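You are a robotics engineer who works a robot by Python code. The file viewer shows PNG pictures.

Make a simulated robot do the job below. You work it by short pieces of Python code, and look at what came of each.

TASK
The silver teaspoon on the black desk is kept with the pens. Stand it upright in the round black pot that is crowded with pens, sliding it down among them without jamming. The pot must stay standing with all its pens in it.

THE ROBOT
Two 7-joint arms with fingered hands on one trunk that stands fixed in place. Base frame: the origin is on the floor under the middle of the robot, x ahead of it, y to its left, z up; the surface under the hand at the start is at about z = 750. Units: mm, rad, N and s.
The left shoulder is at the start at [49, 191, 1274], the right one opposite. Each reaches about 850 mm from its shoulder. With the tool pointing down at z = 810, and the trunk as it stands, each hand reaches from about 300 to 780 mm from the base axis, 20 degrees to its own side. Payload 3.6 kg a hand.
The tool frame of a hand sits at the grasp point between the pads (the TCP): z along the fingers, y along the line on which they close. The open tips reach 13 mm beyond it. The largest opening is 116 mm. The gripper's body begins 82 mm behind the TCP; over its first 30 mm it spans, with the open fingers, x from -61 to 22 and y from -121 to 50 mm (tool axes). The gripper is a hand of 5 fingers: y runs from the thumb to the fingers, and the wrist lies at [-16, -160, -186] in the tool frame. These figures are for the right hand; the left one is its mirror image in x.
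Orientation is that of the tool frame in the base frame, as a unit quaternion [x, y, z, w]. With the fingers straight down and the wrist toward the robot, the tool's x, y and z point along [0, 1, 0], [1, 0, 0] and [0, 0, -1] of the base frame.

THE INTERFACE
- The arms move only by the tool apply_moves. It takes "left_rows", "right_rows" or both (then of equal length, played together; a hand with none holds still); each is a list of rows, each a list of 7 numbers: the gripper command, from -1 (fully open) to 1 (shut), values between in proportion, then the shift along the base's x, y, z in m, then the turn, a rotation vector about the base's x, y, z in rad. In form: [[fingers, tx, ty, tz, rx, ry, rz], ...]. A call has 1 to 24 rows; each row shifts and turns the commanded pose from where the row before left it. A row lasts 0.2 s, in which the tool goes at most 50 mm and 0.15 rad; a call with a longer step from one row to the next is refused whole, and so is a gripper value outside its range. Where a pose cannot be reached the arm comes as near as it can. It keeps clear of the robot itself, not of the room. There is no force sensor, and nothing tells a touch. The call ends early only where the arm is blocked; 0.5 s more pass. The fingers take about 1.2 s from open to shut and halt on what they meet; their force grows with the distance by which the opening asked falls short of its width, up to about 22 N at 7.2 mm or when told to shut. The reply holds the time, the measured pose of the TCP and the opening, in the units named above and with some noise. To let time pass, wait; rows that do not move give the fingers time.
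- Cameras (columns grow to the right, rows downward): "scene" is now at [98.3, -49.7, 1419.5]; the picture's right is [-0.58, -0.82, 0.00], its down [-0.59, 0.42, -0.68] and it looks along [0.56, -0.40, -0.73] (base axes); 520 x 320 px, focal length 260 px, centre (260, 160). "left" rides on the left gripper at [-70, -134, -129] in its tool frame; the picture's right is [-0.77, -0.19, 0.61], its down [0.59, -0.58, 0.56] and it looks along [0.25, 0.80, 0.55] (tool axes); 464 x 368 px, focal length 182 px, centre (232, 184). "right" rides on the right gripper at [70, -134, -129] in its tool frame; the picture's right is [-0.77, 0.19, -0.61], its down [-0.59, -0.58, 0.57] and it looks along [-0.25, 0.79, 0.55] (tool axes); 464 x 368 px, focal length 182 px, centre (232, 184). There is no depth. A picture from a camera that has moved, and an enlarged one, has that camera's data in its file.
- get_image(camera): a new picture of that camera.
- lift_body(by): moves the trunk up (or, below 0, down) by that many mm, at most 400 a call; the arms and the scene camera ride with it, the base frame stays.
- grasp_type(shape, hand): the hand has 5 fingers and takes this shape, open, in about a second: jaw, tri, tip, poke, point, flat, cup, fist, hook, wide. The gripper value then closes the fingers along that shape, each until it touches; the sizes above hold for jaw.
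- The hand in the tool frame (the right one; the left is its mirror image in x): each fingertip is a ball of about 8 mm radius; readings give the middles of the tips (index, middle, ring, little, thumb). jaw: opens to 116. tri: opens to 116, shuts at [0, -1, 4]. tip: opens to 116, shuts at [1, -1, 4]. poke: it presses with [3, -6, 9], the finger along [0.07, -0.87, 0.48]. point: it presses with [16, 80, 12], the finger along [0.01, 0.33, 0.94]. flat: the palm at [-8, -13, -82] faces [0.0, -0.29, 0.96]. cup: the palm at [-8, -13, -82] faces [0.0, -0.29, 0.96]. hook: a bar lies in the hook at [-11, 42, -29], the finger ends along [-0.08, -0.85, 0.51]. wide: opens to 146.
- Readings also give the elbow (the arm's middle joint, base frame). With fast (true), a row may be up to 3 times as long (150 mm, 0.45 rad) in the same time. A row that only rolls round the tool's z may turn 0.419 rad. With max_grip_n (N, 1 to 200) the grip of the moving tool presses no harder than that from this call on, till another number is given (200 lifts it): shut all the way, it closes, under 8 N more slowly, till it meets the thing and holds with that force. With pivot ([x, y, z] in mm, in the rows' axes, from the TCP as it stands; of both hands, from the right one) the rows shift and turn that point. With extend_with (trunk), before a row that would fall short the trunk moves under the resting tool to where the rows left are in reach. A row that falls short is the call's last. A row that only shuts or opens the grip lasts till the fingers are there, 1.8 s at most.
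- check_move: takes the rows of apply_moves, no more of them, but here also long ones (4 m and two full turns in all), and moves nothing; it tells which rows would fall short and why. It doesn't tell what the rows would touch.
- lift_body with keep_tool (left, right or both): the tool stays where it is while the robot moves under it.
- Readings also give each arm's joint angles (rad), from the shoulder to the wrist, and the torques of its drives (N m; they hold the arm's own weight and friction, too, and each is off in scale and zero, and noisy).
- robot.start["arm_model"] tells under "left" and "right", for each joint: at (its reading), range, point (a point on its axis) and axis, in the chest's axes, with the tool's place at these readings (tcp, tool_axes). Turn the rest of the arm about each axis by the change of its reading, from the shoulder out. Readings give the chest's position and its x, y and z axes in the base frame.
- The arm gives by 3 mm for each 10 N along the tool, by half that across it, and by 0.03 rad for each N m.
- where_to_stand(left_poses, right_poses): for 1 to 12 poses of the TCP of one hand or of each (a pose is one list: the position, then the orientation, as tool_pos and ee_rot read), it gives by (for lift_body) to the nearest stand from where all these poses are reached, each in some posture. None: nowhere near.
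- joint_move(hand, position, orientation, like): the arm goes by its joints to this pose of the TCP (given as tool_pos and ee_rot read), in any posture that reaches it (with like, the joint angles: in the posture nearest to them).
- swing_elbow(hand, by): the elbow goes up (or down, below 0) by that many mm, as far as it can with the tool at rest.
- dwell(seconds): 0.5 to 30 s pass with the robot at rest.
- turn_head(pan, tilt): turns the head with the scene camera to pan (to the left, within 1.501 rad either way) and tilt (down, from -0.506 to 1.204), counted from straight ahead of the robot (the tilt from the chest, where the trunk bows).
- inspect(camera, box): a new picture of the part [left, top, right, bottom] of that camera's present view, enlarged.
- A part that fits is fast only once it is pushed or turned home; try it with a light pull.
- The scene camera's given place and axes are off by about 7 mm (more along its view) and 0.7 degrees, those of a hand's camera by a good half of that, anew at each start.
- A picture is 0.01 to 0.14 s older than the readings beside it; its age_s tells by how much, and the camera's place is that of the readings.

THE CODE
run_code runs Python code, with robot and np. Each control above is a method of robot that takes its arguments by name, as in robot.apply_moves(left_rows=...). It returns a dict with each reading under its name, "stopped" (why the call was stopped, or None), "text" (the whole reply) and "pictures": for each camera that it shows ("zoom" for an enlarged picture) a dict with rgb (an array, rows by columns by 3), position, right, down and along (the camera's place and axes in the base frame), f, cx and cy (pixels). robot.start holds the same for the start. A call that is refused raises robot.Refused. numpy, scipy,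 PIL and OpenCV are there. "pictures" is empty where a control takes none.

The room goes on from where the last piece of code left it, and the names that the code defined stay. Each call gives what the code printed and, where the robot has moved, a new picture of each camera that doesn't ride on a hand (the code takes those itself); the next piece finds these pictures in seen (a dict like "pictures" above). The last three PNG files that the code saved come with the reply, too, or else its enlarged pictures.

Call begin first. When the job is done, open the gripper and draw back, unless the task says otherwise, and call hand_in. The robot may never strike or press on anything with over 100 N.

Request:
begin()

```text
The code runs in /workdir/runs/start0.
t: 0.0
left_tool_pos: [600.3, 117.2, 1113.7]
left_ee_rot: [0.707, 0.708, 0.001, 0.0]
left_width: 116.0
left_shape: jaw
left_fingertips: [[-9.9, 65.7, 5.0], [9.6, 66.5, 4.8], [28.3, 66.4, -0.4], [43.6, 66.2, -19.8], [-0.6, -67.4, 4.2]]
left_joint angles: [0.827, 0.337, -0.164, 1.899, 0.215, -1.782, 0.45]
left_joint torques: [25.42, 3.17, 2.34, 3.66, -0.77, 0.54, 0.28]
left_elbow: [286.1, 251.4, 1084.1]
right_tool_pos: [440.6, -297.4, 1113.4]
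right_ee_rot: [0.707, 0.708, 0.0, 0.001]
right_width: 116.0
right_shape: jaw
right_fingertips: [[8.8, 66.1, 4.7], [-10.7, 65.7, 5.5], [-27.7, 65.8, 0.2], [-44.6, 66.6, -19.5], [-0.7, -67.6, 3.9]]
right_joint angles: [0.098, 1.382, 0.173, 2.388, 0.988, -1.279, 0.838]
right_joint torques: [7.39, 10.52, 7.63, 0.55, -1.1, 0.89, 0.01]
right_elbow: [76.4, -498.0, 1216.3]
trunk travel left (down, up): [-462.0, 300.0]
chest position: [13.7, -0.3, 1268.7]
chest axes: [[0.999, 0.0004, -0.0453], [-0.0004, 1.0, 0.0002], [0.0453, -0.0002, 0.999]]
head pan, tilt: [-0.618, 0.817]
at 0 s; pictures: scene
```

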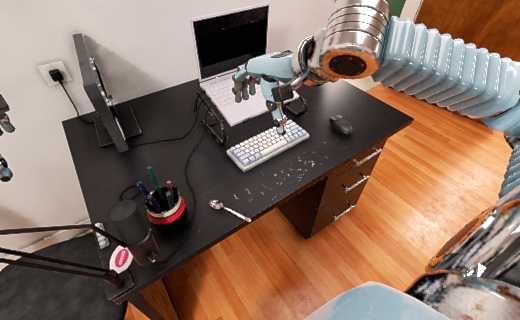

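```python
import numpy as np
from PIL import Image
print(robot.start.keys())
print(robot.start["arm_model"])
r=robot.inspect(camera="scene", box=[100,140,280,270])
print(r.keys()); print({k:v for k,v in r["pictures"]["zoom"].items() if k!='rgb'}, r["pictures"]["zoom"]["rgb"].shape)
Image.fromarray(r["pictures"]["zoom"]["rgb"]).save("z.png")
for c in ["left","right"]:
    r=robot.get_image(camera=c)
    Image.fromarray(r["pictures"][c]["rgb"]).resize((928,736)).save(c+".png")
```

```text
dict_keys(['stopped', 'text', 't', 'left_tool_pos', 'left_ee_rot', 'left_width', 'left_shape', 'left_fingertips', 'left_joint angles', 'left_joint torques', 'left_elbow', 'right_tool_pos', 'right_ee_rot', 'right_width', 'right_shape', 'right_fingertips', 'right_joint angles', 'right_joint torques', 'right_elbow', 'trunk travel left (down, up)', 'chest position', 'chest axes', 'head pan, tilt', 'pictures', 'arm_model'])
{'left': {'at': [0.82798, 0.33685, -0.16371, 1.89962, 0.21433, -1.78146, 0.45029], 'range': [[-1.15192, 2.96706], [-0.40143, 2.56563], [-2.56563, 2.56563], [0.03491, 2.51327], [-2.86234, 2.86234], [-2.00713, 2.00713], [-3.00197, 3.00197]], 'point': [[19.6, 124.9, 0.0], [34.4, 191.0, 6.2], [103.4, 212.9, -53.2], [283.7, 253.4, -173.0], [347.1, 217.3, -109.6], [425.0, 134.0, 49.6], [467.5, 134.0, 14.7]], 'axis': [[0.0001, -0.9554, -0.2953], [0.6761, -0.2175, 0.7039], [-0.7363, -0.2347, 0.6347], [-0.0834, -0.8993, -0.4293], [-0.3978, 0.4251, -0.813], [-0.2758, -0.9006, -0.3359], [-0.7725, -0.0003, 0.635]], 'slides': [False, False, False, False, False, False, False], 'tcp': [593.3, 117.9, -129.3], 'tool_axes': [[-0.0007, 1.0, -0.0003], [0.999, 0.0007, 0.045], [0.045, -0.0003, -0.999]]}, 'right': {'at': [0.09756, 1.383, 0.17296, 2.38796, 0.98838, -1.28002, 0.83828], 'range': [[-1.15192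, 2.96706], [-0.40143, 2.56563], [-2.56563, 2.56563], [0.03491, 2.51327], [-2.86234, 2.86234], [-2.00713, 2.00713], [-3.00197, 3.00197]], 'point': [[19.6, -124.3, 0.1], [21.6, -192.3, 0.2], [25.9, -284.2, -17.1], [64.0, -498.7, -49.7], [143.3, -452.7, -19.1], [266.1, -313.0, 42.2], [308.6, -313.0, 7.2]], 'axis': [[-0.0001, -0.9553, 0.2957], [-0.9952, -0.0288, -0.0934], [0.0457, -0.9818, -0.1843], [-0.2564, -0.1899, 0.9477], [0.6274, 0.7132, 0.3126], [0.4731, -0.6679, 0.5745], [0.7724, 0.0008, -0.6351]], 'slides': [False, False, False, False, False, False, False], 'tcp': [434.4, -296.7, -136.8], 'tool_axes': [[-0.0013, 1.0, -0.0004], [0.999, 0.0013, 0.0449], [0.0449, -0.0003, -0.999]]}}
dict_keys(['stopped', 'text', '2.46 times; it has an f, cx and cy of its own', 'pictures'])
{'position': array([  98.3,  -49.7, 1419.5]), 'right': array([-0.5784, -0.8157,  0.    ]), 'down': array([-0.595 ,  0.4219, -0.684 ]), 'along': array([ 0.558 , -0.3957, -0.7294]), 'f': 639.4, 'cx': 432.3, 'cy': 49.2, 'age_s': 0.055} (320, 520, 3)
at 0 s; pictures: z.png, left.png, right.png
```

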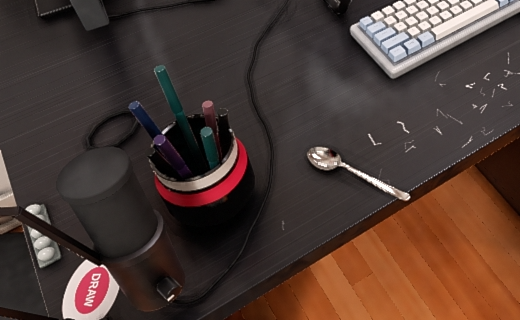

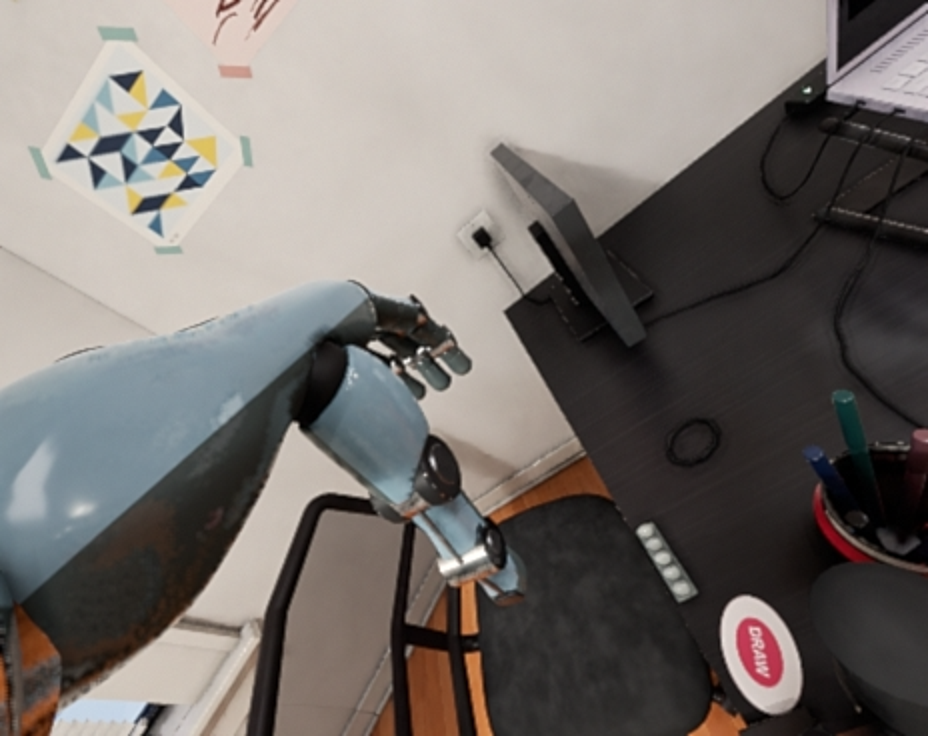

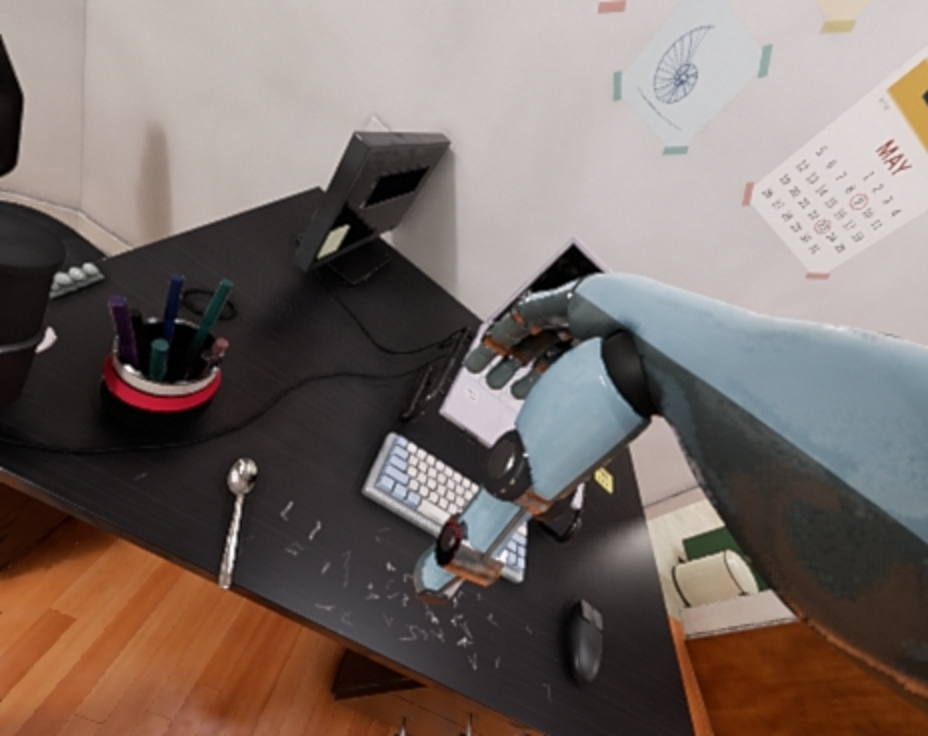

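```python
from scipy.spatial.transform import Rotation as Rot
import cv2
def ray(p,u,v):
    d=np.array(p['along'])+np.array(p['right'])*(u-p['cx'])/p['f']+np.array(p['down'])*(v-p['cy'])/p['f']
    return np.array(p['position'],float), d/np.linalg.norm(d)
def onz(p,u,v,z):
    o,d=ray(p,u,v); return o+d*(z-o[2])/d[2]
def proj(p,X):
    X=np.array(X,float)-p['position']
    z=X@p['along']; return np.array([p['cx']+p['f']*(X@p['right'])/z, p['cy']+p['f']*(X@p['down'])/z])
def tri(obs):
    A=np.zeros((3,3));b=np.zeros(3)
    for p,u,v in obs:
        o,d=ray(p,u,v); M=np.eye(3)-np.outer(d,d); A+=M;b+=M@o
    X=np.linalg.solve(A,b)
    return X,[np.round(proj(p,X)-[u,v],1) for p,u,v in obs]
def save(p,name,s=2,gamma=1.0):
    a=p['rgb']
    if gamma!=1.0: a=(255*(a/255.)**gamma).astype(np.uint8)
    im=Image.fromarray(a); im.resize((im.width*s,im.height*s),Image.BICUBIC).save(name)
def zoom(cam,box,name,s=2,gamma=1.0):
    p=robot.inspect(camera=cam,box=box)['pictures']['zoom']; save(p,name,s,gamma); return p
np.set_printoptions(precision=3,suppress=True)
s1=zoom('scene',[190,180,277,234],'a.png',2,0.7)
s2=zoom('scene',[110,155,230,245],'b.png',2,0.6)
r1=zoom('right',[30,125,160,300],'c.png',2,0.7)
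for p in (s1,s2,r1): print({k:v for k,v in p.items() if k!='rgb'},p['rgb'].shape)
```

```text
{'position': array([  98.3,  -49.7, 1419.5]), 'right': array([-0.578, -0.816,  0.   ]), 'down': array([-0.595,  0.422, -0.684]), 'along': array([ 0.558, -0.396, -0.729]), 'f': 1539.3, 'cx': 417.0, 'cy': -118.5, 'age_s': 0.055} (320, 520, 3)
{'position': array([  98.3,  -49.7, 1419.5]), 'right': array([-0.578, -0.816,  0.   ]), 'down': array([-0.595,  0.422, -0.684]), 'along': array([ 0.558, -0.396, -0.729]), 'f': 923.6, 'cx': 580.0, 'cy': 17.8, 'age_s': 0.055} (320, 520, 3)
{'position': array([ 308.1, -226.8, 1241.9]), 'right': array([ 0.189, -0.768,  0.612]), 'down': array([-0.576, -0.592, -0.564]), 'along': array([ 0.795, -0.246, -0.554]), 'f': 382.2, 'cx': 487.9, 'cy': 124.1, 'age_s': 0.042} (368, 464, 3)
at 0 s; pictures: a.png, b.png, c.png
```

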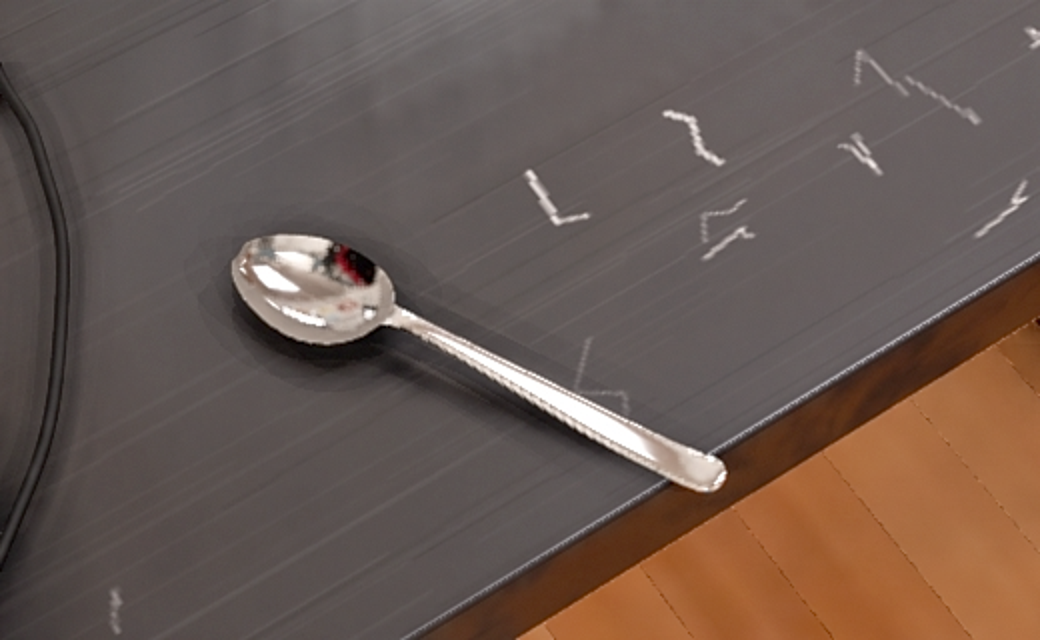

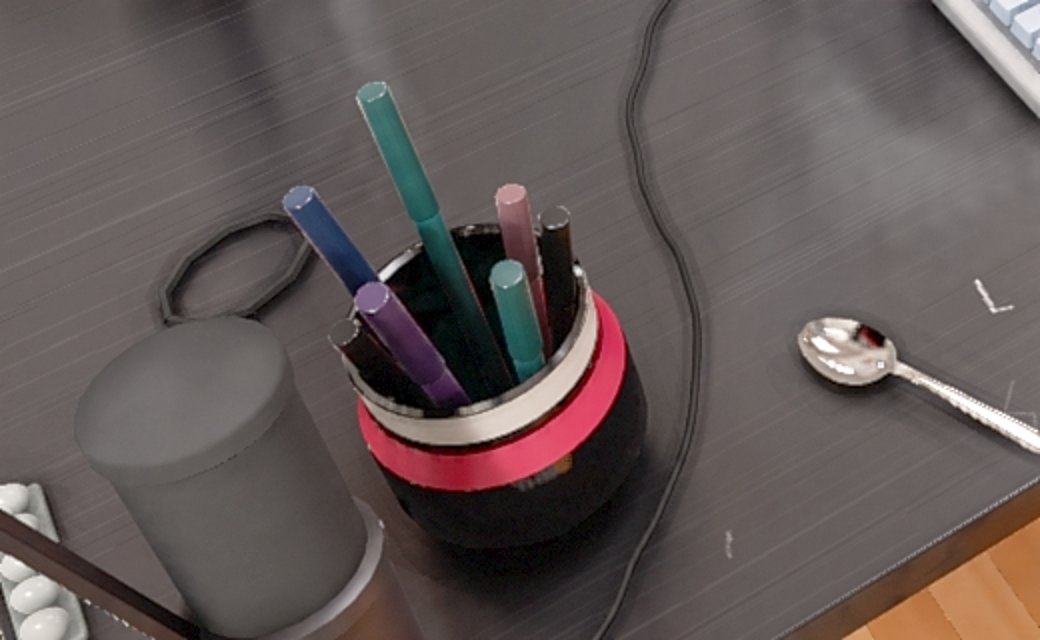

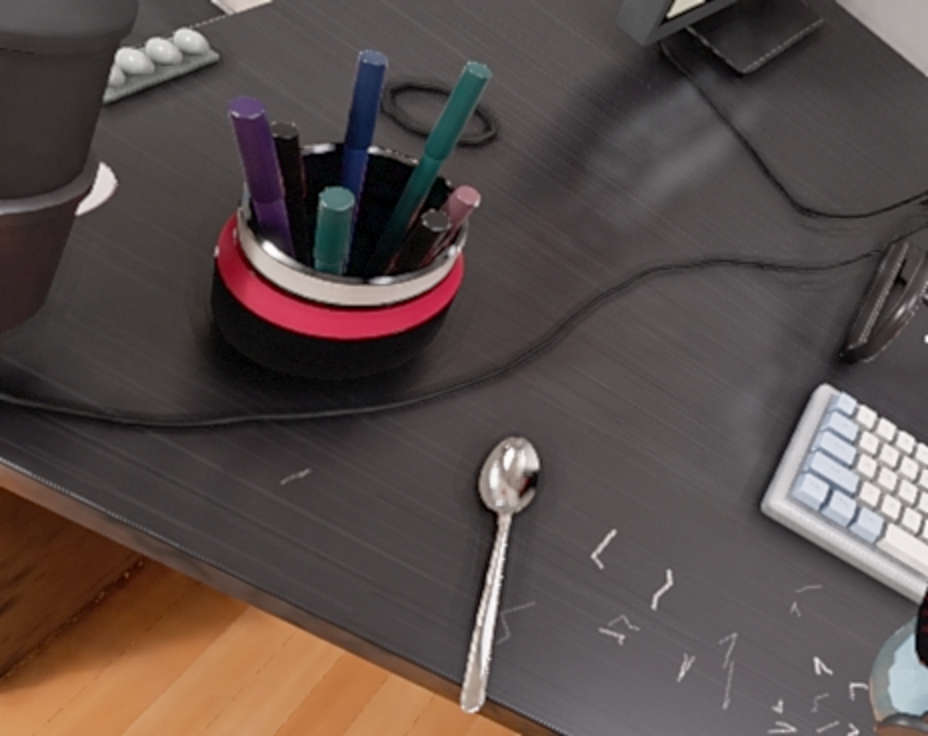

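```python
def T(*obs):
    X,e=tri([(p,u/2,v/2) for p,u,v in obs]); return np.round(X,1),e
print('handle end',T((s1,722,479),(r1,471,711)))
print('neck',T((s1,394,313),(r1,505,515)))
print('bowl tip',T((s1,236,256),(r1,517,437)))
print('green tall',T((s2,373,92),(r1,477,70)))
print('blue',T((s2,299,198),(r1,372,58)))
print('purple',T((s2,372,296),(r1,246,106)))
print('teal',T((s2,508,273),(r1,336,198)))
print('pink',T((s2,511,194),(r1,466,196)))
print('black1',T((s2,554,215),(r1,434,220)))
print('black2',T((s2,345,331),(r1,285,130)))
for uv in [(410,635),(700,462),(1035,258)]: print(onz(s1,uv[0]/2,uv[1]/2,750))
for uv in [(5,463),(460,688),(550,730)]: print(onz(r1,uv[0]/2,uv[1]/2,750))
```

```text
handle end (array([ 438.9, -262.1,  726. ]), [array([9.2, 1.4]), array([-0.8, -4.7])])
neck (array([ 526.8, -215.9,  731.8]), [array([5.7, 2.4]), array([ 0.2, -2.8])])
bowl tip (array([ 575.4, -192.1,  720.1]), [array([3.6, 2. ]), array([ 0.3, -1.7])])
green tall (array([623.3, -73.2, 919.4]), [array([-0.4, -0.8]), array([-0.3,  0.5])])
blue (array([605.6, -35.5, 903.2]), [array([-0.1, -0.3]), array([-0.1,  0.2])])
purple (array([531. , -42.7, 923.2]), [array([0.4, 0.4]), array([ 0.3, -0.4])])
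teal (array([530.3, -83.6, 903.7]), [array([0.6, 0.5]), array([ 0.3, -0.6])])
pink (array([ 598.9, -101.3,  863.3]), [array([0.5, 0.5]), array([ 0.3, -0.4])])
black1 (array([ 561. , -108.4,  884.6]), [array([0.8, 0.8]), array([ 0.4, -0.7])])
black2 (array([570.2, -29. , 867.6]), [array([0.4, 0.4]), array([ 0.3, -0.4])])
[ 438.532 -168.536  750.   ]
[ 437.385 -249.787  750.   ]
[ 436.941 -353.687  750.   ]
[437.81  -41.236 750.   ]
[ 435.976 -253.005  750.   ]
[ 436.476 -302.194  750.   ]
at 0 s; pictures: none, as the robot has not moved
```

```python
for n,a,b in [('end',(722,479),(471,711)),('neck',(394,313),(505,515)),('tip',(236,256),(517,437))]:
    print(n,onz(s1,a[0]/2,a[1]/2,755),onz(r1,b[0]/2,b[1]/2,755))
r=robot.turn_head(pan=0.0,tilt=0.8)
sA=r['pictures']['scene']; save(sA,'a.png',2,0.7)
r=robot.turn_head(pan=-0.25,tilt=0.95)
sB=r['pictures']['scene']; save(sB,'b.png',2,0.7)
print(r['text'])
```

```text
end [ 427.873 -250.066  755.   ] [ 428.405 -263.38   755.   ]
neck [ 515.266 -208.682  755.   ] [ 514.137 -218.219  755.   ]
tip [ 553.798 -184.11   755.   ] [ 555.526 -195.504  755.   ]
Traceback (most recent call last):
  File "code4", line 4, in <module>
    sA=r['pictures']['scene']; save(sA,'a.png',2,0.7)
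       ~~~~~~~~~~~~~^^^^^^^^^
KeyError: 'scene'
at 1 s; pictures: scene
```

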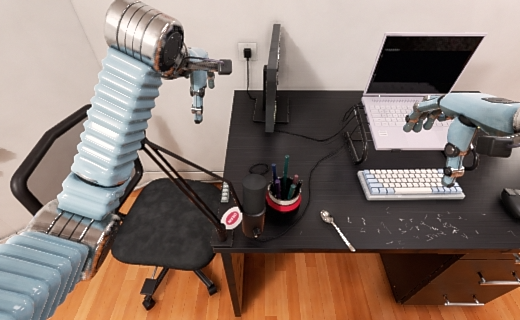

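```python
def img(cam): return robot.get_image(camera=cam)['pictures'][cam]
sA=img('scene'); save(sA,'a.png',2,0.7)
print({k:v for k,v in sA.items() if k!='rgb'})
s3=zoom('scene',[215,140,375,260],'b.png',2,0.6)
s4=zoom('scene',[295,200,382,256],'c.png',2,0.6)
```

```text
{'position': array([ 115. ,   -0.4, 1421. ]), 'right': array([-0.001, -1.   , -0.   ]), 'down': array([-0.717,  0.001, -0.697]), 'along': array([ 0.697, -0.001, -0.717]), 'f': 259.8, 'cx': 260.0, 'cy': 160.0, 'age_s': 0.029}
at 1 s; pictures: a.png, b.png, c.png
```

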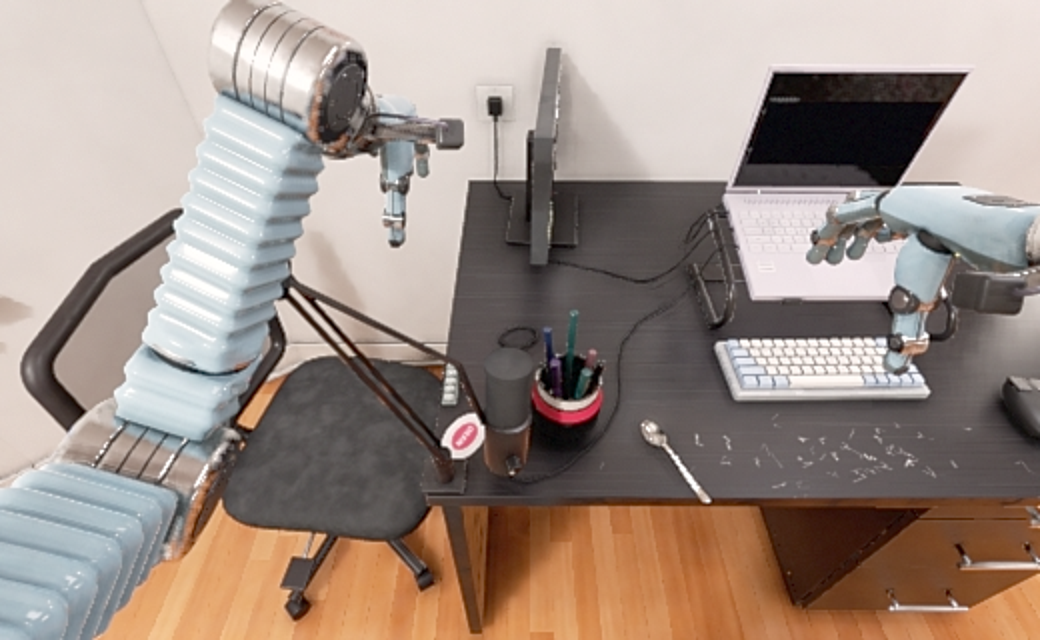

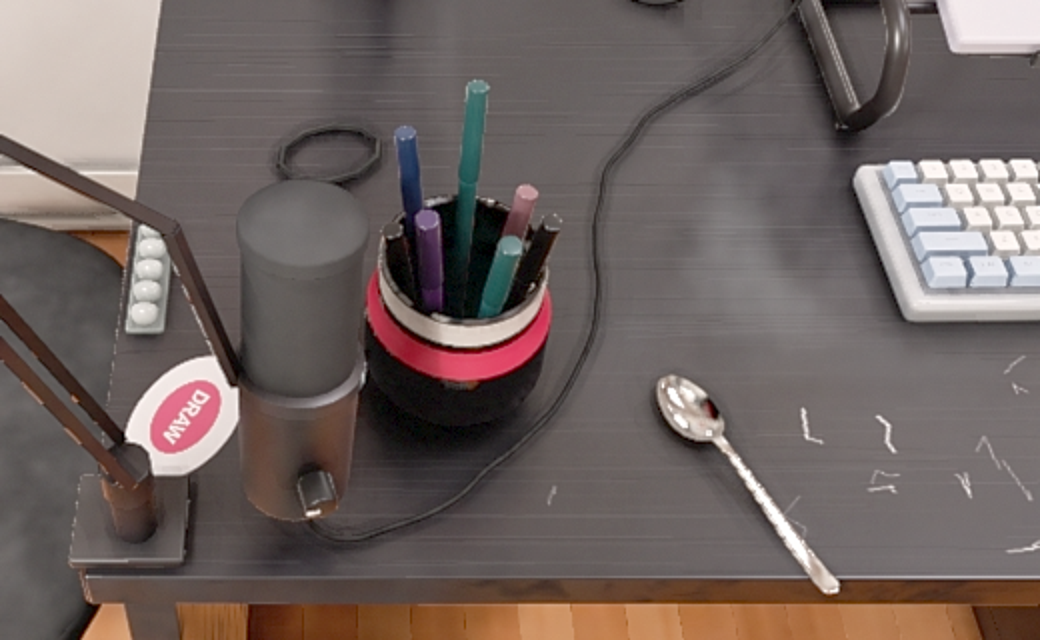

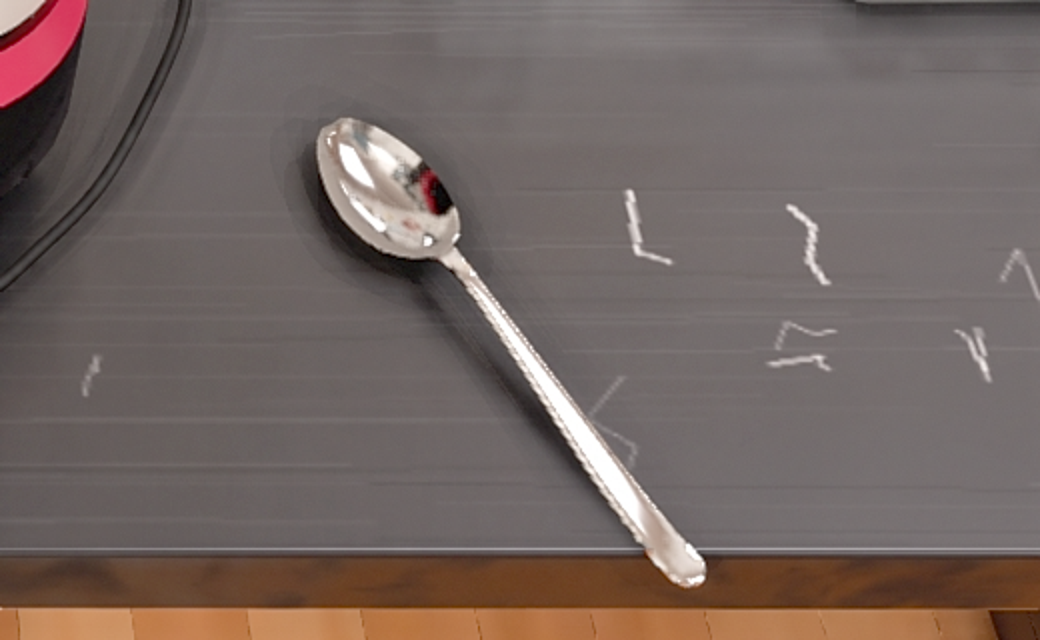

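```python
def rows_r(g,n=1): return [[g,0,0,0,0,0,0]]*n
for sh in ['tri','tip']:
    r=robot.grasp_type(shape=sh,hand='right'); print(sh,'open',r['right_width'],r['right_fingertips'])
    r=robot.apply_moves(right_rows=rows_r(0.3,1)); print('0.3',r['right_width'],r['right_fingertips'])
    r=robot.apply_moves(right_rows=rows_r(0.5,1)); print('0.5',r['right_width'],r['right_fingertips'])
    zoom('scene',[385,70,520,200],sh+'.png',2,0.8)
    if sh=='tip': save(img('right'),'c.png',2,0.8)
    r=robot.apply_moves(right_rows=rows_r(1,1)); print('shut',r['right_width'],r['right_fingertips'])
print(r['text'])
```

```text
tri open 106.8 [[10.1, 65.6, 4.9], [-10.7, 65.7, 5.5], [-26.4, -24.7, -47.0], [-37.2, -29.3, -51.8], [-0.7, -67.6, 3.9]]
0.3 40.8 [[8.7, 27.8, 4.6], [-9.7, 27.3, 4.0], [-26.6, -27.3, -52.1], [-37.0, -29.4, -60.0], [0.0, -28.9, 4.2]]
0.5 27.8 [[8.2, 21.7, 5.1], [-9.8, 21.9, 3.5], [-25.6, -26.2, -50.6], [-37.0, -29.4, -60.0], [-0.3, -22.9, 4.4]]
shut 0.0 [[8.9, 3.9, 4.7], [-10.2, 3.7, 4.4], [-25.2, -27.1, -51.2], [-37.0, -29.4, -60.0], [0.6, -8.6, 3.2]]
tip open 106.1 [[2.9, 63.0, 5.8], [-10.1, -19.4, -37.9], [-26.3, -27.8, -50.3], [-37.0, -29.4, -60.0], [-0.4, -61.6, 4.5]]
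0.3 41.0 [[-0.5, 28.6, 4.3], [-8.8, -18.9, -41.2], [-25.4, -26.5, -51.4], [-37.0, -29.4, -60.0], [0.9, -30.5, 4.8]]
0.5 26.2 [[0.6, 21.2, 5.5], [-9.0, -20.2, -40.9], [-25.8, -27.1, -50.8], [-37.0, -29.4, -60.0], [0.9, -22.7, 3.4]]
shut 0.0 [[1.4, 5.9, 4.4], [-9.8, -19.1, -42.3], [-25.6, -26.6, -52.3], [-37.0, -29.4, -60.0], [1.4, -8.7, 3.0]]
t: 12.8
left_tool_pos: [600.3, 117.0, 1113.7]
left_ee_rot: [0.707, 0.707, 0.001, 0.0]
left_width: 116.0
left_shape: jaw
left_fingertips: [[-9.9, 65.7, 5.0], [9.6, 66.5, 4.8], [28.3, 66.4, -0.4], [43.6, 66.2, -19.8], [-0.6, -67.4, 4.2]]
left_joint angles: [0.827, 0.337, -0.164, 1.899, 0.215, -1.782, 0.45]
left_joint torques: [24.78, 2.63, 2.38, 4.21, -0.82, 0.56, 0.31]
left_elbow: [286.5, 254.6, 1084.5]
right_tool_pos: [440.5, -297.5, 1113.4]
right_ee_rot: [0.707, 0.708, 0.0, 0.001]
right_width: 0.0
right_shape: tip
right_fingertips: [[1.4, 5.9, 4.4], [-9.8, -19.1, -42.3], [-25.6, -26.6, -52.3], [-37.0, -29.4, -60.0], [1.4, -8.7, 3.0]]
right_joint angles: [0.098, 1.382, 0.173, 2.388, 0.988, -1.279, 0.838]
right_joint torques: [7.13, 10.6, 6.99, 0.4, -1.07, 0.82, 0.05]
right_elbow: [77.1, -497.3, 1216.7]
right joints allow a turn about the tool's z of: [0.698, -2.094]
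trunk travel left (down, up): [-462.0, 300.0]
chest position: [13.7, -0.3, 1268.7]
chest axes: [[0.999, 0.0, -0.0453], [0.0, 1.0, 0.0002], [0.0453, -0.0002, 0.999]]
head pan, tilt: [-0.002, 0.799]
at 13 s; pictures: scene, tri.png, tip.png, c.png
```

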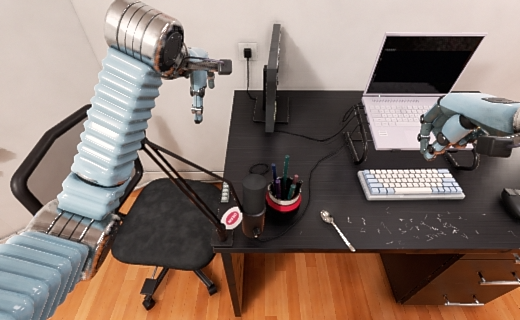

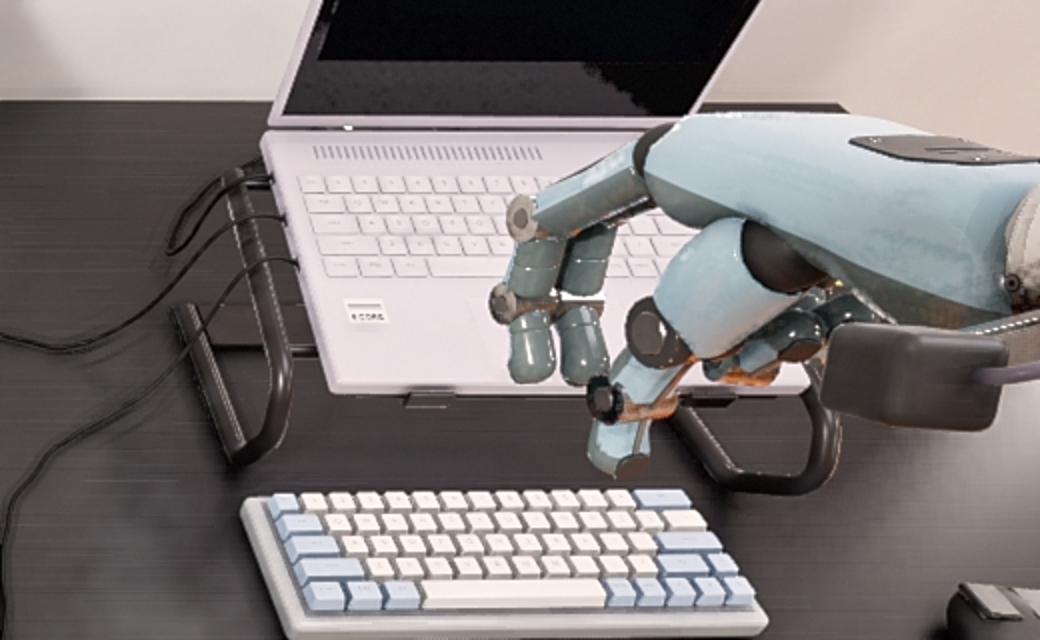

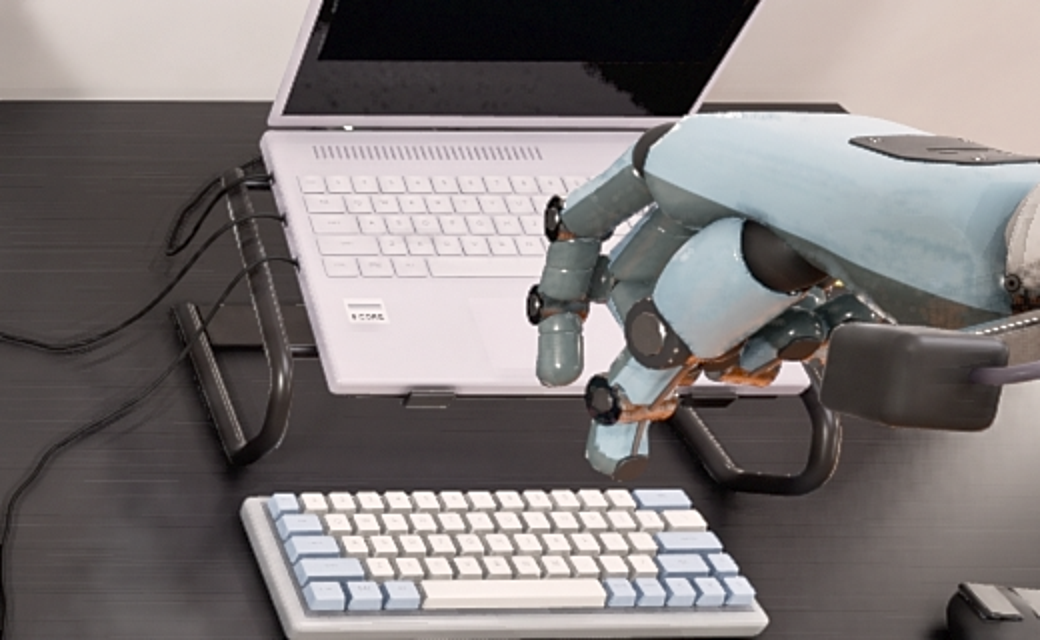

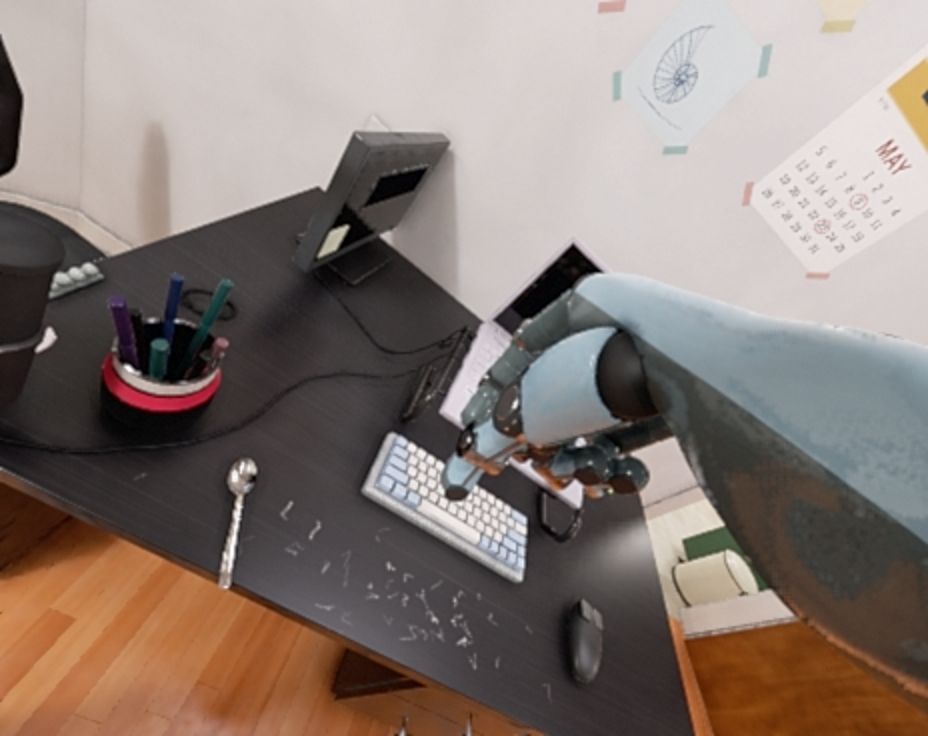

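```python
st={}
def upd(r):
    st['r']=r
    for h in ('left','right'):
        st[h+'_p']=np.array(r[h+'_tool_pos'],float); st[h+'_R']=Rot.from_quat(r[h+'_ee_rot'])
upd(r)
cmd={'right':[st['right_p'].copy(),st['right_R']],'left':[st['left_p'].copy(),st['left_R']]}
grip={'right':1.0,'left':-1.0}
def mkrows(p0,R0,p1,R1,g,step=30,astep=0.12,n=None):
    dp=(np.array(p1,float)-p0); rv=(R1*R0.inv()).as_rotvec()
    if n is None: n=int(max(1,np.ceil(np.linalg.norm(dp)/step),np.ceil(np.linalg.norm(rv)/astep)))
    return [[float(g)]+list(map(float,dp/n/1000))+list(map(float,rv/n))]*n
def show(h='right'):
    r=st['r']
    print(h,'pos',r[h+'_tool_pos'],'err',np.round(st[h+'_p']-cmd[h][0],1),'rerr',np.round((st[h+'_R']*cmd[h][1].inv()).as_rotvec(),3),'w',r[h+'_width'],'q',r[h+'_joint angles'],'elbow',r[h+'_elbow'],'stopped',r['stopped'])
def sync(h='right'): cmd[h]=[st[h+'_p'].copy(),st[h+'_R']]
def go(p=None,R=None,g=None,h='right',step=30,astep=0.12,n=None,quiet=False,**kw):
    p0,R0=cmd[h]
    p=p0 if p is None else np.array(p,float); R=R0 if R is None else R
    if g is not None: grip[h]=g
    rows=mkrows(p0,R0,p,R,grip[h],step,astep,n)
    for i in range(0,len(rows),24):
        r=robot.apply_moves(**{h+'_rows':rows[i:i+24]},**kw); upd(r)
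        if r['stopped']:
            print('STOPPED',r['stopped']); sync(h); show(h); return False
    cmd[h]=[p.copy(),R]
    if not quiet: show(h)
    return True
def chk(p,R,h='right'):
    p0,R0=cmd[h]
    r=robot.check_move(**{h+'_rows':mkrows(p0,R0,p,R,grip[h],n=10)}); print(r['text']); return r
R0=Rot.from_matrix(np.array([[0,1,0],[1,0,0],[0,0,-1]],float).T)
def rot(ax,deg): return Rot.from_rotvec(np.array(ax,float)/np.linalg.norm(ax)*np.radians(deg))
CAM=np.array([70,-134,-129.])
Rv=rot([0,1,0],25)*R0
pv=np.array([570,-68,1190])-Rv.apply(CAM); print(pv)
chk(pv,Rv)
```

```text
[ 636.927 -138.    1016.455]
every row is in reach
right fingertips at the last pose, as now bent (base frame): [[641.0, -136.0, 1010.0], [638.0, -148.0, 1062.0], [635.0, -164.0, 1075.0], [637.0, -175.0, 1083.0], [629.0, -136.0, 1017.0]]
at 13 s; pictures: scene
```

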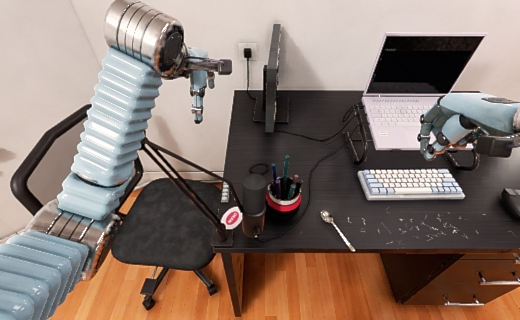

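```python
go(pv,Rv)
def zoomat(cam,X,half,name,s=2,gamma=0.6):
    p=img(cam); u,v=proj(p,X); H,W=p['rgb'].shape[:2]
    hw=half; hh=half*H/W
    u=min(max(u,hw),W-hw); v=min(max(v,hh),H-hh)
    return zoom(cam,[int(u-hw),int(v-hh),int(u+hw),int(v+hh)],name,s,gamma)
rv0=img('right'); save(rv0,'a.png',2,0.7)
t1=zoomat('right',[572,-65,840],55,'b.png',2,0.45)
t1s=zoomat('right',[490,-225,755],65,'c.png',2,0.7)
```

```text
right pos [636.6, -139.8, 1016.1] err [-0.3 -1.8 -0.4] rerr [ 0.001  0.007 -0.   ] w 0.0 q [1.134, 0.641, -0.689, 1.251, 0.883, -1.513, 0.62] elbow [332.7, -304.6, 1190.8] stopped None
at 15 s; pictures: scene, a.png, b.png, c.png
```

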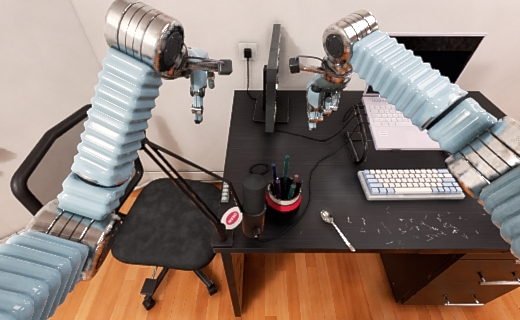

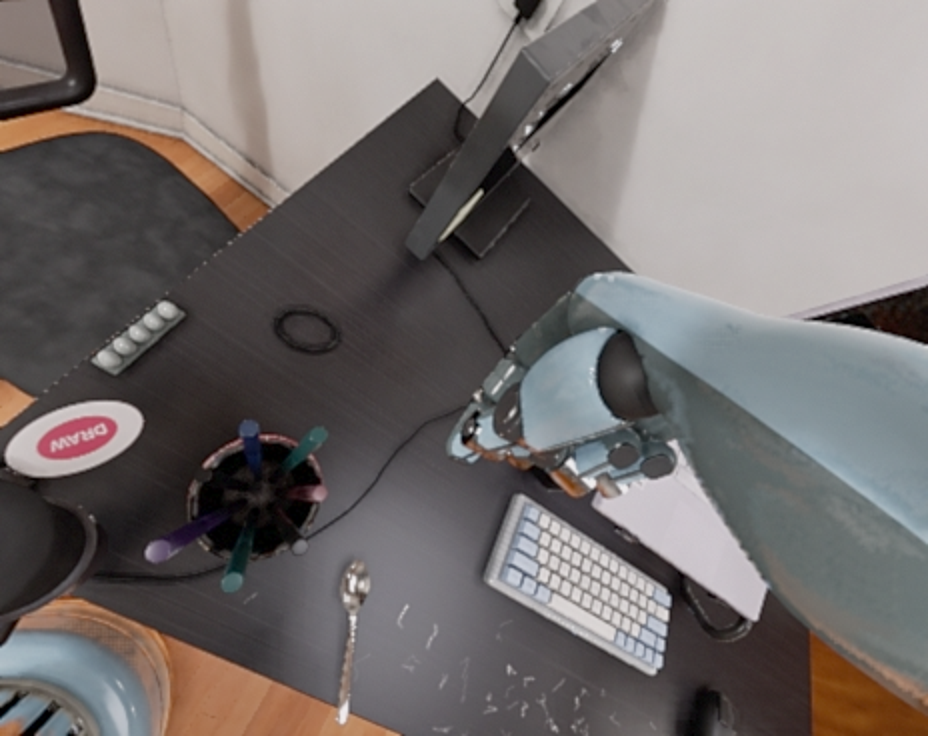

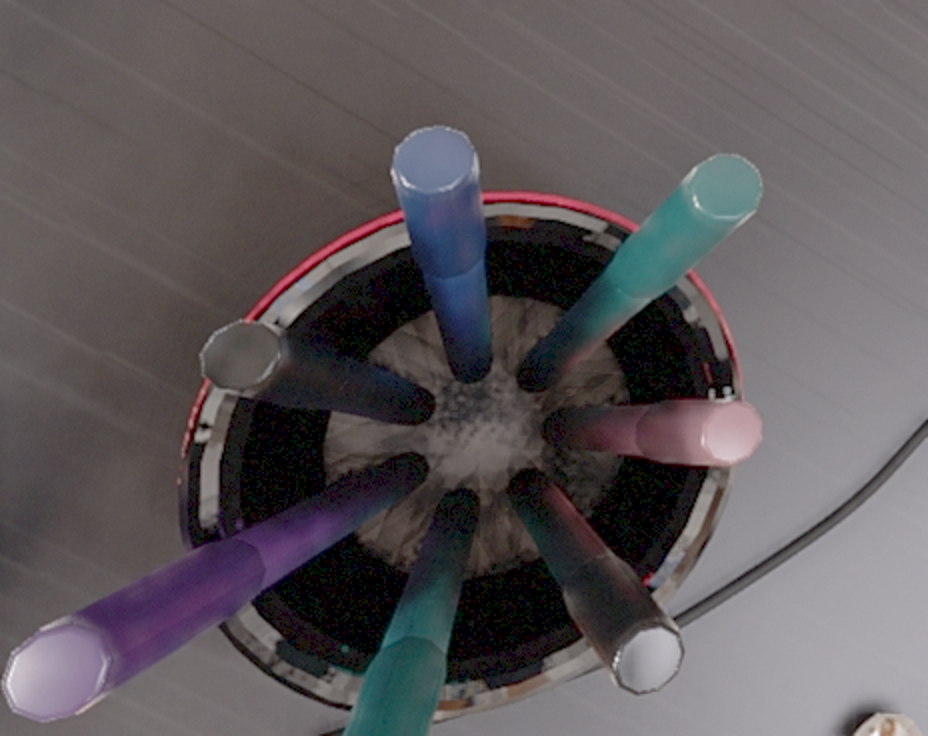

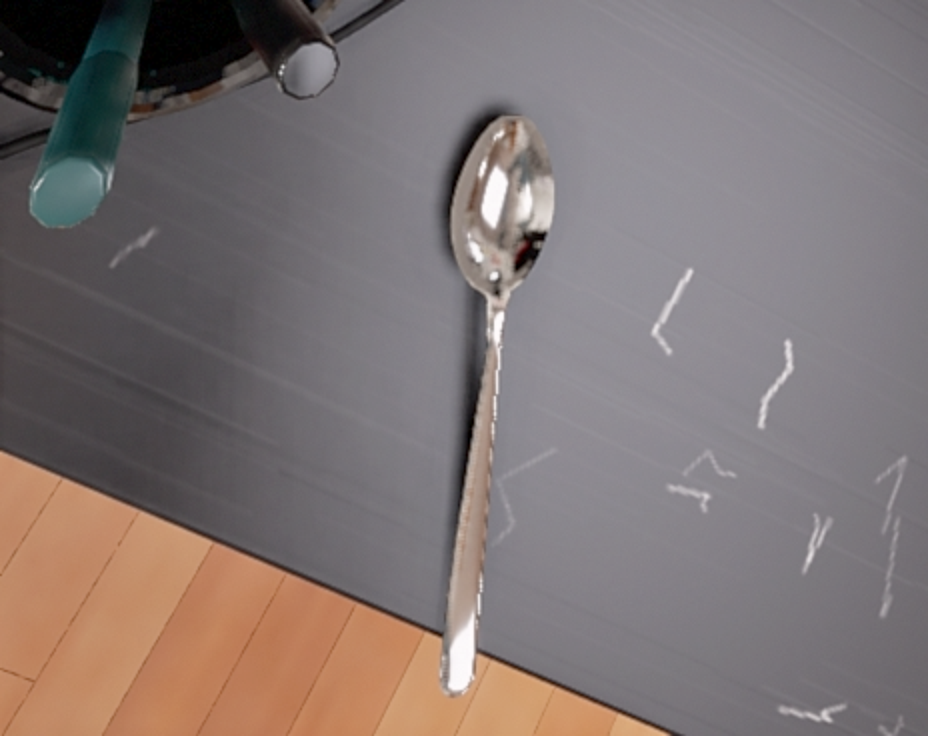

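```python
pens={}
pens['green']=T((t1,727,186),(r1,477,70))
pens['blue']=T((t1,436,160),(r1,372,58))
pens['purple']=T((t1,57,673),(r1,246,106))
pens['pink']=T((t1,730,432),(r1,466,196))
pens['black1']=T((t1,647,658),(r1,434,220))
pens['black2']=T((t1,241,355),(r1,285,130))
pens['teal']=T((t1s,69,192),(r1,336,198))
for k,v in pens.items(): print(k,v)
print('handle end',T((t1s,456,695),(r1,471,711)))
print('neck',T((t1s,498,297),(r1,505,515)))
print('bowl tip',T((t1s,512,116),(r1,517,437)))
print('scratch',T((t1s,655,333),(r1,593,557)), T((t1s,655,333),(r1,593,557),(s4,637,252)))
print('scratch2',T((t1s,762,427),(r1,654,607)))
print('scratch3',T((t1s,112,266),(r1,282,484)))
for z in (755,760):
  print([np.round(onz(t1,u/2,v/2,z)[:2],1) for u,v in [(472,365),(535,372),(560,427),(528,487),(460,505),(410,470),(415,405)]])
def circfit(P):
    P=np.array(P)[:,:2];A=np.c_[2*P,np.ones(len(P))];s=np.linalg.lstsq(A,(P**2).sum(1),rcond=None)[0];return s[:2],np.sqrt(s[2]+s[0]**2+s[1]**2)
rim=[(540,225),(620,255),(700,340),(712,390),(690,520),(640,595),(500,685),(330,680),(260,610),(222,500),(232,410),(330,280)]
for z in (835,845,855): print(z,circfit([onz(t1,u/2,v/2,z) for u,v in rim]))
rim2=[(245,215),(262,242),(300,268),(370,278),(420,268),(452,240),(410,163),(320,150)]
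for z in (835,845,855): print(z,circfit([onz(r1,u/2,v/2,z) for u,v in rim2]))
fl=[(500,297),(600,335),(625,385),(600,530),(480,577),(370,555),(325,470),(330,420),(375,345)]
for z in (755,): print(z,circfit([onz(t1,u/2,v/2,z) for u,v in fl]))
for a,b in [((450,220),(554,195)),((440,675),(476,675)),((487,315),(504,315)),((455,570),(486,570))]:
    print(np.linalg.norm(onz(t1s,a[0]/2,a[1]/2,757)-onz(t1s,b[0]/2,b[1]/2,757)))
```

```text
green (array([611.7, -79.8, 932.6]), [array([-2.5,  0. ]), array([1. , 0.2])])
blue (array([595.1, -42.8, 915.6]), [array([-1.1, -0.1]), array([0.5, 0.2])])
purple (array([522.1, -49.9, 935.3]), [array([ 0.2, -0. ]), array([0., 0.])])
pink (array([ 584.2, -108.2,  882.2]), [array([-1.7,  0.1]), array([0.8, 0.1])])
black1 (array([ 549.1, -114.8,  900.9]), [array([-2.6,  0.3]), array([1.1, 0.2])])
black2 (array([558.8, -36.8, 882.9]), [array([ 2., -0.]), array([-0.6, -0.2])])
teal (array([520.2, -90.5, 918.5]), [array([-1.3,  0.2]), array([0.7, 0.2])])
handle end (array([ 428.8, -263.9,  754.7]), [array([-1. ,  0.2]), array([ 0.7, -0.1])])
neck (array([ 511.6, -218.9,  761.9]), [array([-1.1,  0.2]), array([ 0.7, -0. ])])
bowl tip (array([ 552.4, -196.3,  761.7]), [array([-0.7,  0.1]), array([0.5, 0. ])])
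scratch (array([ 519.6, -273.1,  750.8]), [array([-1.4,  0.2]), array([ 0.9, -0.1])]) (array([ 520.1, -271. ,  743.7]), [array([-7.3, -5.8]), array([-2.5,  0.6]), array([14.8, -5. ])])
scratch2 (array([ 510.9, -318.8,  752.6]), [array([-1.3,  0.2]), array([ 0.8, -0.1])])
scratch3 (array([ 479. , -124.2,  749.7]), [array([ 0., -0.]), array([0.1, 0. ])])
[array([574.5, -64.1]), array([579.9, -77. ]), array([572.3, -89.6]), array([557.9, -91.8]), array([548. , -81.5]), array([549.4, -67.6]), array([561.5, -59.4])]
[array([574.5, -64.2]), array([579.8, -76.9]), array([572.2, -89.4]), array([558.1, -91.6]), array([548.3, -81.4]), array([549.7, -67.6]), array([561.6, -59.5])]
835 (array([562.455, -76.35 ]), np.float64(42.594451152683625))
845 (array([562.695, -76.166]), np.float64(41.397977805696776))
855 (array([562.935, -75.982]), np.float64(40.201504458710815))
835 (array([575.128, -66.516]), np.float64(42.554027761499405))
845 (array([568.565, -70.455]), np.float64(41.508217297958055))
855 (array([562.003, -74.394]), np.float64(40.4624068344213))
755 (array([562.811, -77.08 ]), np.float64(32.62505321962177))
30.08132233964112
9.844394961772963
4.931486964328439
8.622989358904789
at 15 s; pictures: none, as the robot has not moved
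```

```python
def Rzy(z,y):
    z=np.array(z,float);z/=np.linalg.norm(z);y=np.array(y,float);y=y-z*(y@z);y/=np.linalg.norm(y)
    return Rot.from_matrix(np.c_[np.cross(y,z),y,z])
def pose(p,R): return list(map(float,p))+list(map(float,R.as_quat()))
e=np.array([0.877,0.48,0]); e/=np.linalg.norm(e)
Rg=Rzy([0,0,-1],[-e[1],e[0],0])
Rpu=Rzy([1,0,0],[0,0,-1])
Rin=Rzy([0,0,-1],[0,1,0])
for nm,ps in [('g',[pose([481,-235,762],Rg),pose([455,-260,762],Rin)]),('pu',[pose([418,-260,750],Rpu),pose([370,-260,750],Rpu)]),('in',[pose([563,-76,885],Rin),pose([563,-76,1070],Rin)])]:
    print(nm,robot.where_to_stand(right_poses=ps)['text'])
chk([481,-235,900],Rg)
```

```text
g by: -300.0
pu by: 0.0
in by: -200.0
every row is in reach
right fingertips at the last pose, as now bent (base frame): [[478.0, -232.0, 895.0], [501.0, -250.0, 943.0], [516.0, -244.0, 965.0], [528.0, -240.0, 972.0], [481.0, -241.0, 898.0]]
at 15 s; pictures: scene
```

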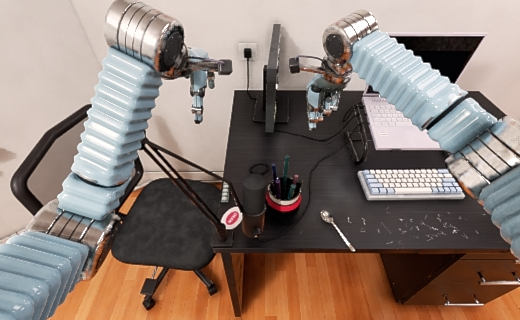

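```python
chk([481,-235,762],Rg)
chk([563,-76,885],Rin)
Rl=rot([0,1,0],-40)*R0
chk([480,200,1350],Rl,'left')
for x in (440,460,480): 
    o,d=ray(sA,145,142.5); print(o+d*(x-o[0])/d[0])
print(tri([(sA,227.5,180),(s2,0,262)]))
```

```text
right hand would fall short: row 9, 10 (row 9: the arm is stretched; short by 21.0 mm and 0.14 rad; the last pose is in reach with the trunk moved by -150.0 mm; with extend_with the robot looks for a place from which the rows are in reach)
right fingertips at the last pose, as now bent (base frame): [[478.0, -232.0, 757.0], [501.0, -250.0, 805.0], [516.0, -244.0, 827.0], [528.0, -240.0, 834.0], [481.0, -241.0, 760.0]]
every row is in reach
right fingertips at the last pose, as now bent (base frame): [[562.0, -72.0, 880.0], [574.0, -99.0, 928.0], [590.0, -101.0, 950.0], [602.0, -103.0, 957.0], [561.0, -81.0, 883.0]]
left hand would fall short: row 9, 10 (row 9: joint 4 at its end (1 is at the shoulder); short by 19.0 mm and 0.052 rad; another posture of the arm reaches the last pose; with extend_with the robot looks for a place from which the rows are in reach)
left fingertips at the last pose, as now bent (base frame): [[535.0, 192.0, 1388.0], [535.0, 211.0, 1388.0], [531.0, 229.0, 1392.0], [519.0, 245.0, 1407.0], [432.0, 201.0, 1304.0]]
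[ 440.     192.153 1128.845]
[ 460.     204.002 1110.866]
[ 480.     215.852 1092.887]
(array([564.108,  87.803, 872.919]), [array([-0.2,  2. ]), array([-3.3, -7.7])])
at 15 s; pictures: scene
```

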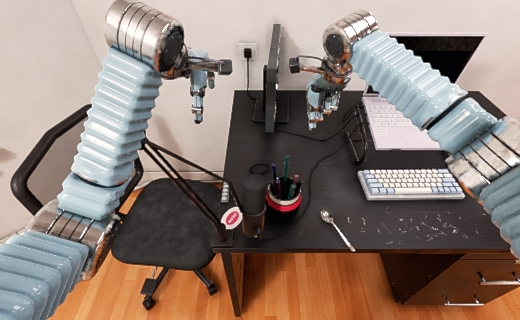

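```python
c=chk([580,220,1400],Rl,'left')
if 'every row' in c['text']:
    go([580,220,1400],Rl,h='left')
    go([520,-230,1120],rot([0,0,1],40)*R0)
```

```text
every row is in reach
left fingertips at the last pose, as now bent (base frame): [[635.0, 212.0, 1438.0], [635.0, 231.0, 1438.0], [631.0, 249.0, 1442.0], [619.0, 265.0, 1457.0], [532.0, 221.0, 1354.0]]
left pos [579.2, 221.8, 1400.6] err [-0.8  1.8  0.6] rerr [ 0.     0.002 -0.001] w 116.0 q [1.004, 0.581, 0.188, 2.169, 0.335, -1.618, 0.307] elbow [310.9, 317.1, 1161.6] stopped None
right pos [521.9, -230.1, 1119.0] err [ 1.9 -0.1 -1. ] rerr [-0.002 -0.004 -0.005] w 0.0 q [0.562, 1.185, -0.147, 1.908, 1.47, -1.173, -0.108] elbow [172.4, -463.7, 1186.7] stopped None
at 20 s; pictures: scene
```

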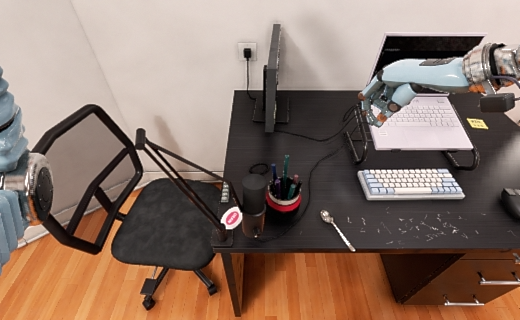

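```python
b1=zoom('scene',[100,105,230,185],'a.png',2,0.8)
r=robot.lift_body(by=-90); upd(r); sync('right'); sync('left'); print(r['text'])
b2=zoom('scene',[80,80,210,160],'b.png',2,0.8)
```

```text
t: 21.5
left_tool_pos: [579.9, 220.4, 1310.1]
left_ee_rot: [0.665, 0.664, 0.241, 0.243]
left_width: 116.0
left_shape: jaw
left_fingertips: [[-9.9, 65.7, 5.0], [9.6, 66.5, 4.8], [28.3, 66.4, -0.4], [43.6, 66.2, -19.8], [-0.6, -67.4, 4.2]]
left_joint angles: [1.047, 0.654, 0.176, 2.217, 0.374, -1.649, 0.377]
left_joint torques: [22.17, 4.67, 1.08, 0.8, -1.01, 0.84, 0.24]
left_elbow: [323.9, 331.5, 1078.3]
right_tool_pos: [520.4, -231.0, 1031.0]
right_ee_rot: [0.421, 0.907, -0.003, -0.003]
right_width: 0.0
right_shape: tip
right_fingertips: [[2.5, 4.0, 5.2], [-8.2, -21.7, -43.7], [-25.5, -24.8, -65.0], [-38.4, -26.8, -71.9], [3.2, -4.8, 1.9]]
right_joint angles: [0.553, 1.239, -0.098, 1.957, 1.508, -1.164, -0.091]
right_joint torques: [10.39, 9.96, 7.67, 0.71, -0.04, 1.29, -0.03]
right_elbow: [176.6, -473.3, 1102.6]
trunk travel left (down, up): [-372.0, 390.0]
chest position: [28.9, 0.4, 1179.7]
chest axes: [[0.9951, 0.0, -0.0984], [0.0, 1.0, 0.0001], [0.0984, -0.0001, 0.9951]]
head pan, tilt: [-0.002, 0.799]
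at 22 s; pictures: scene, a.png, b.png
```

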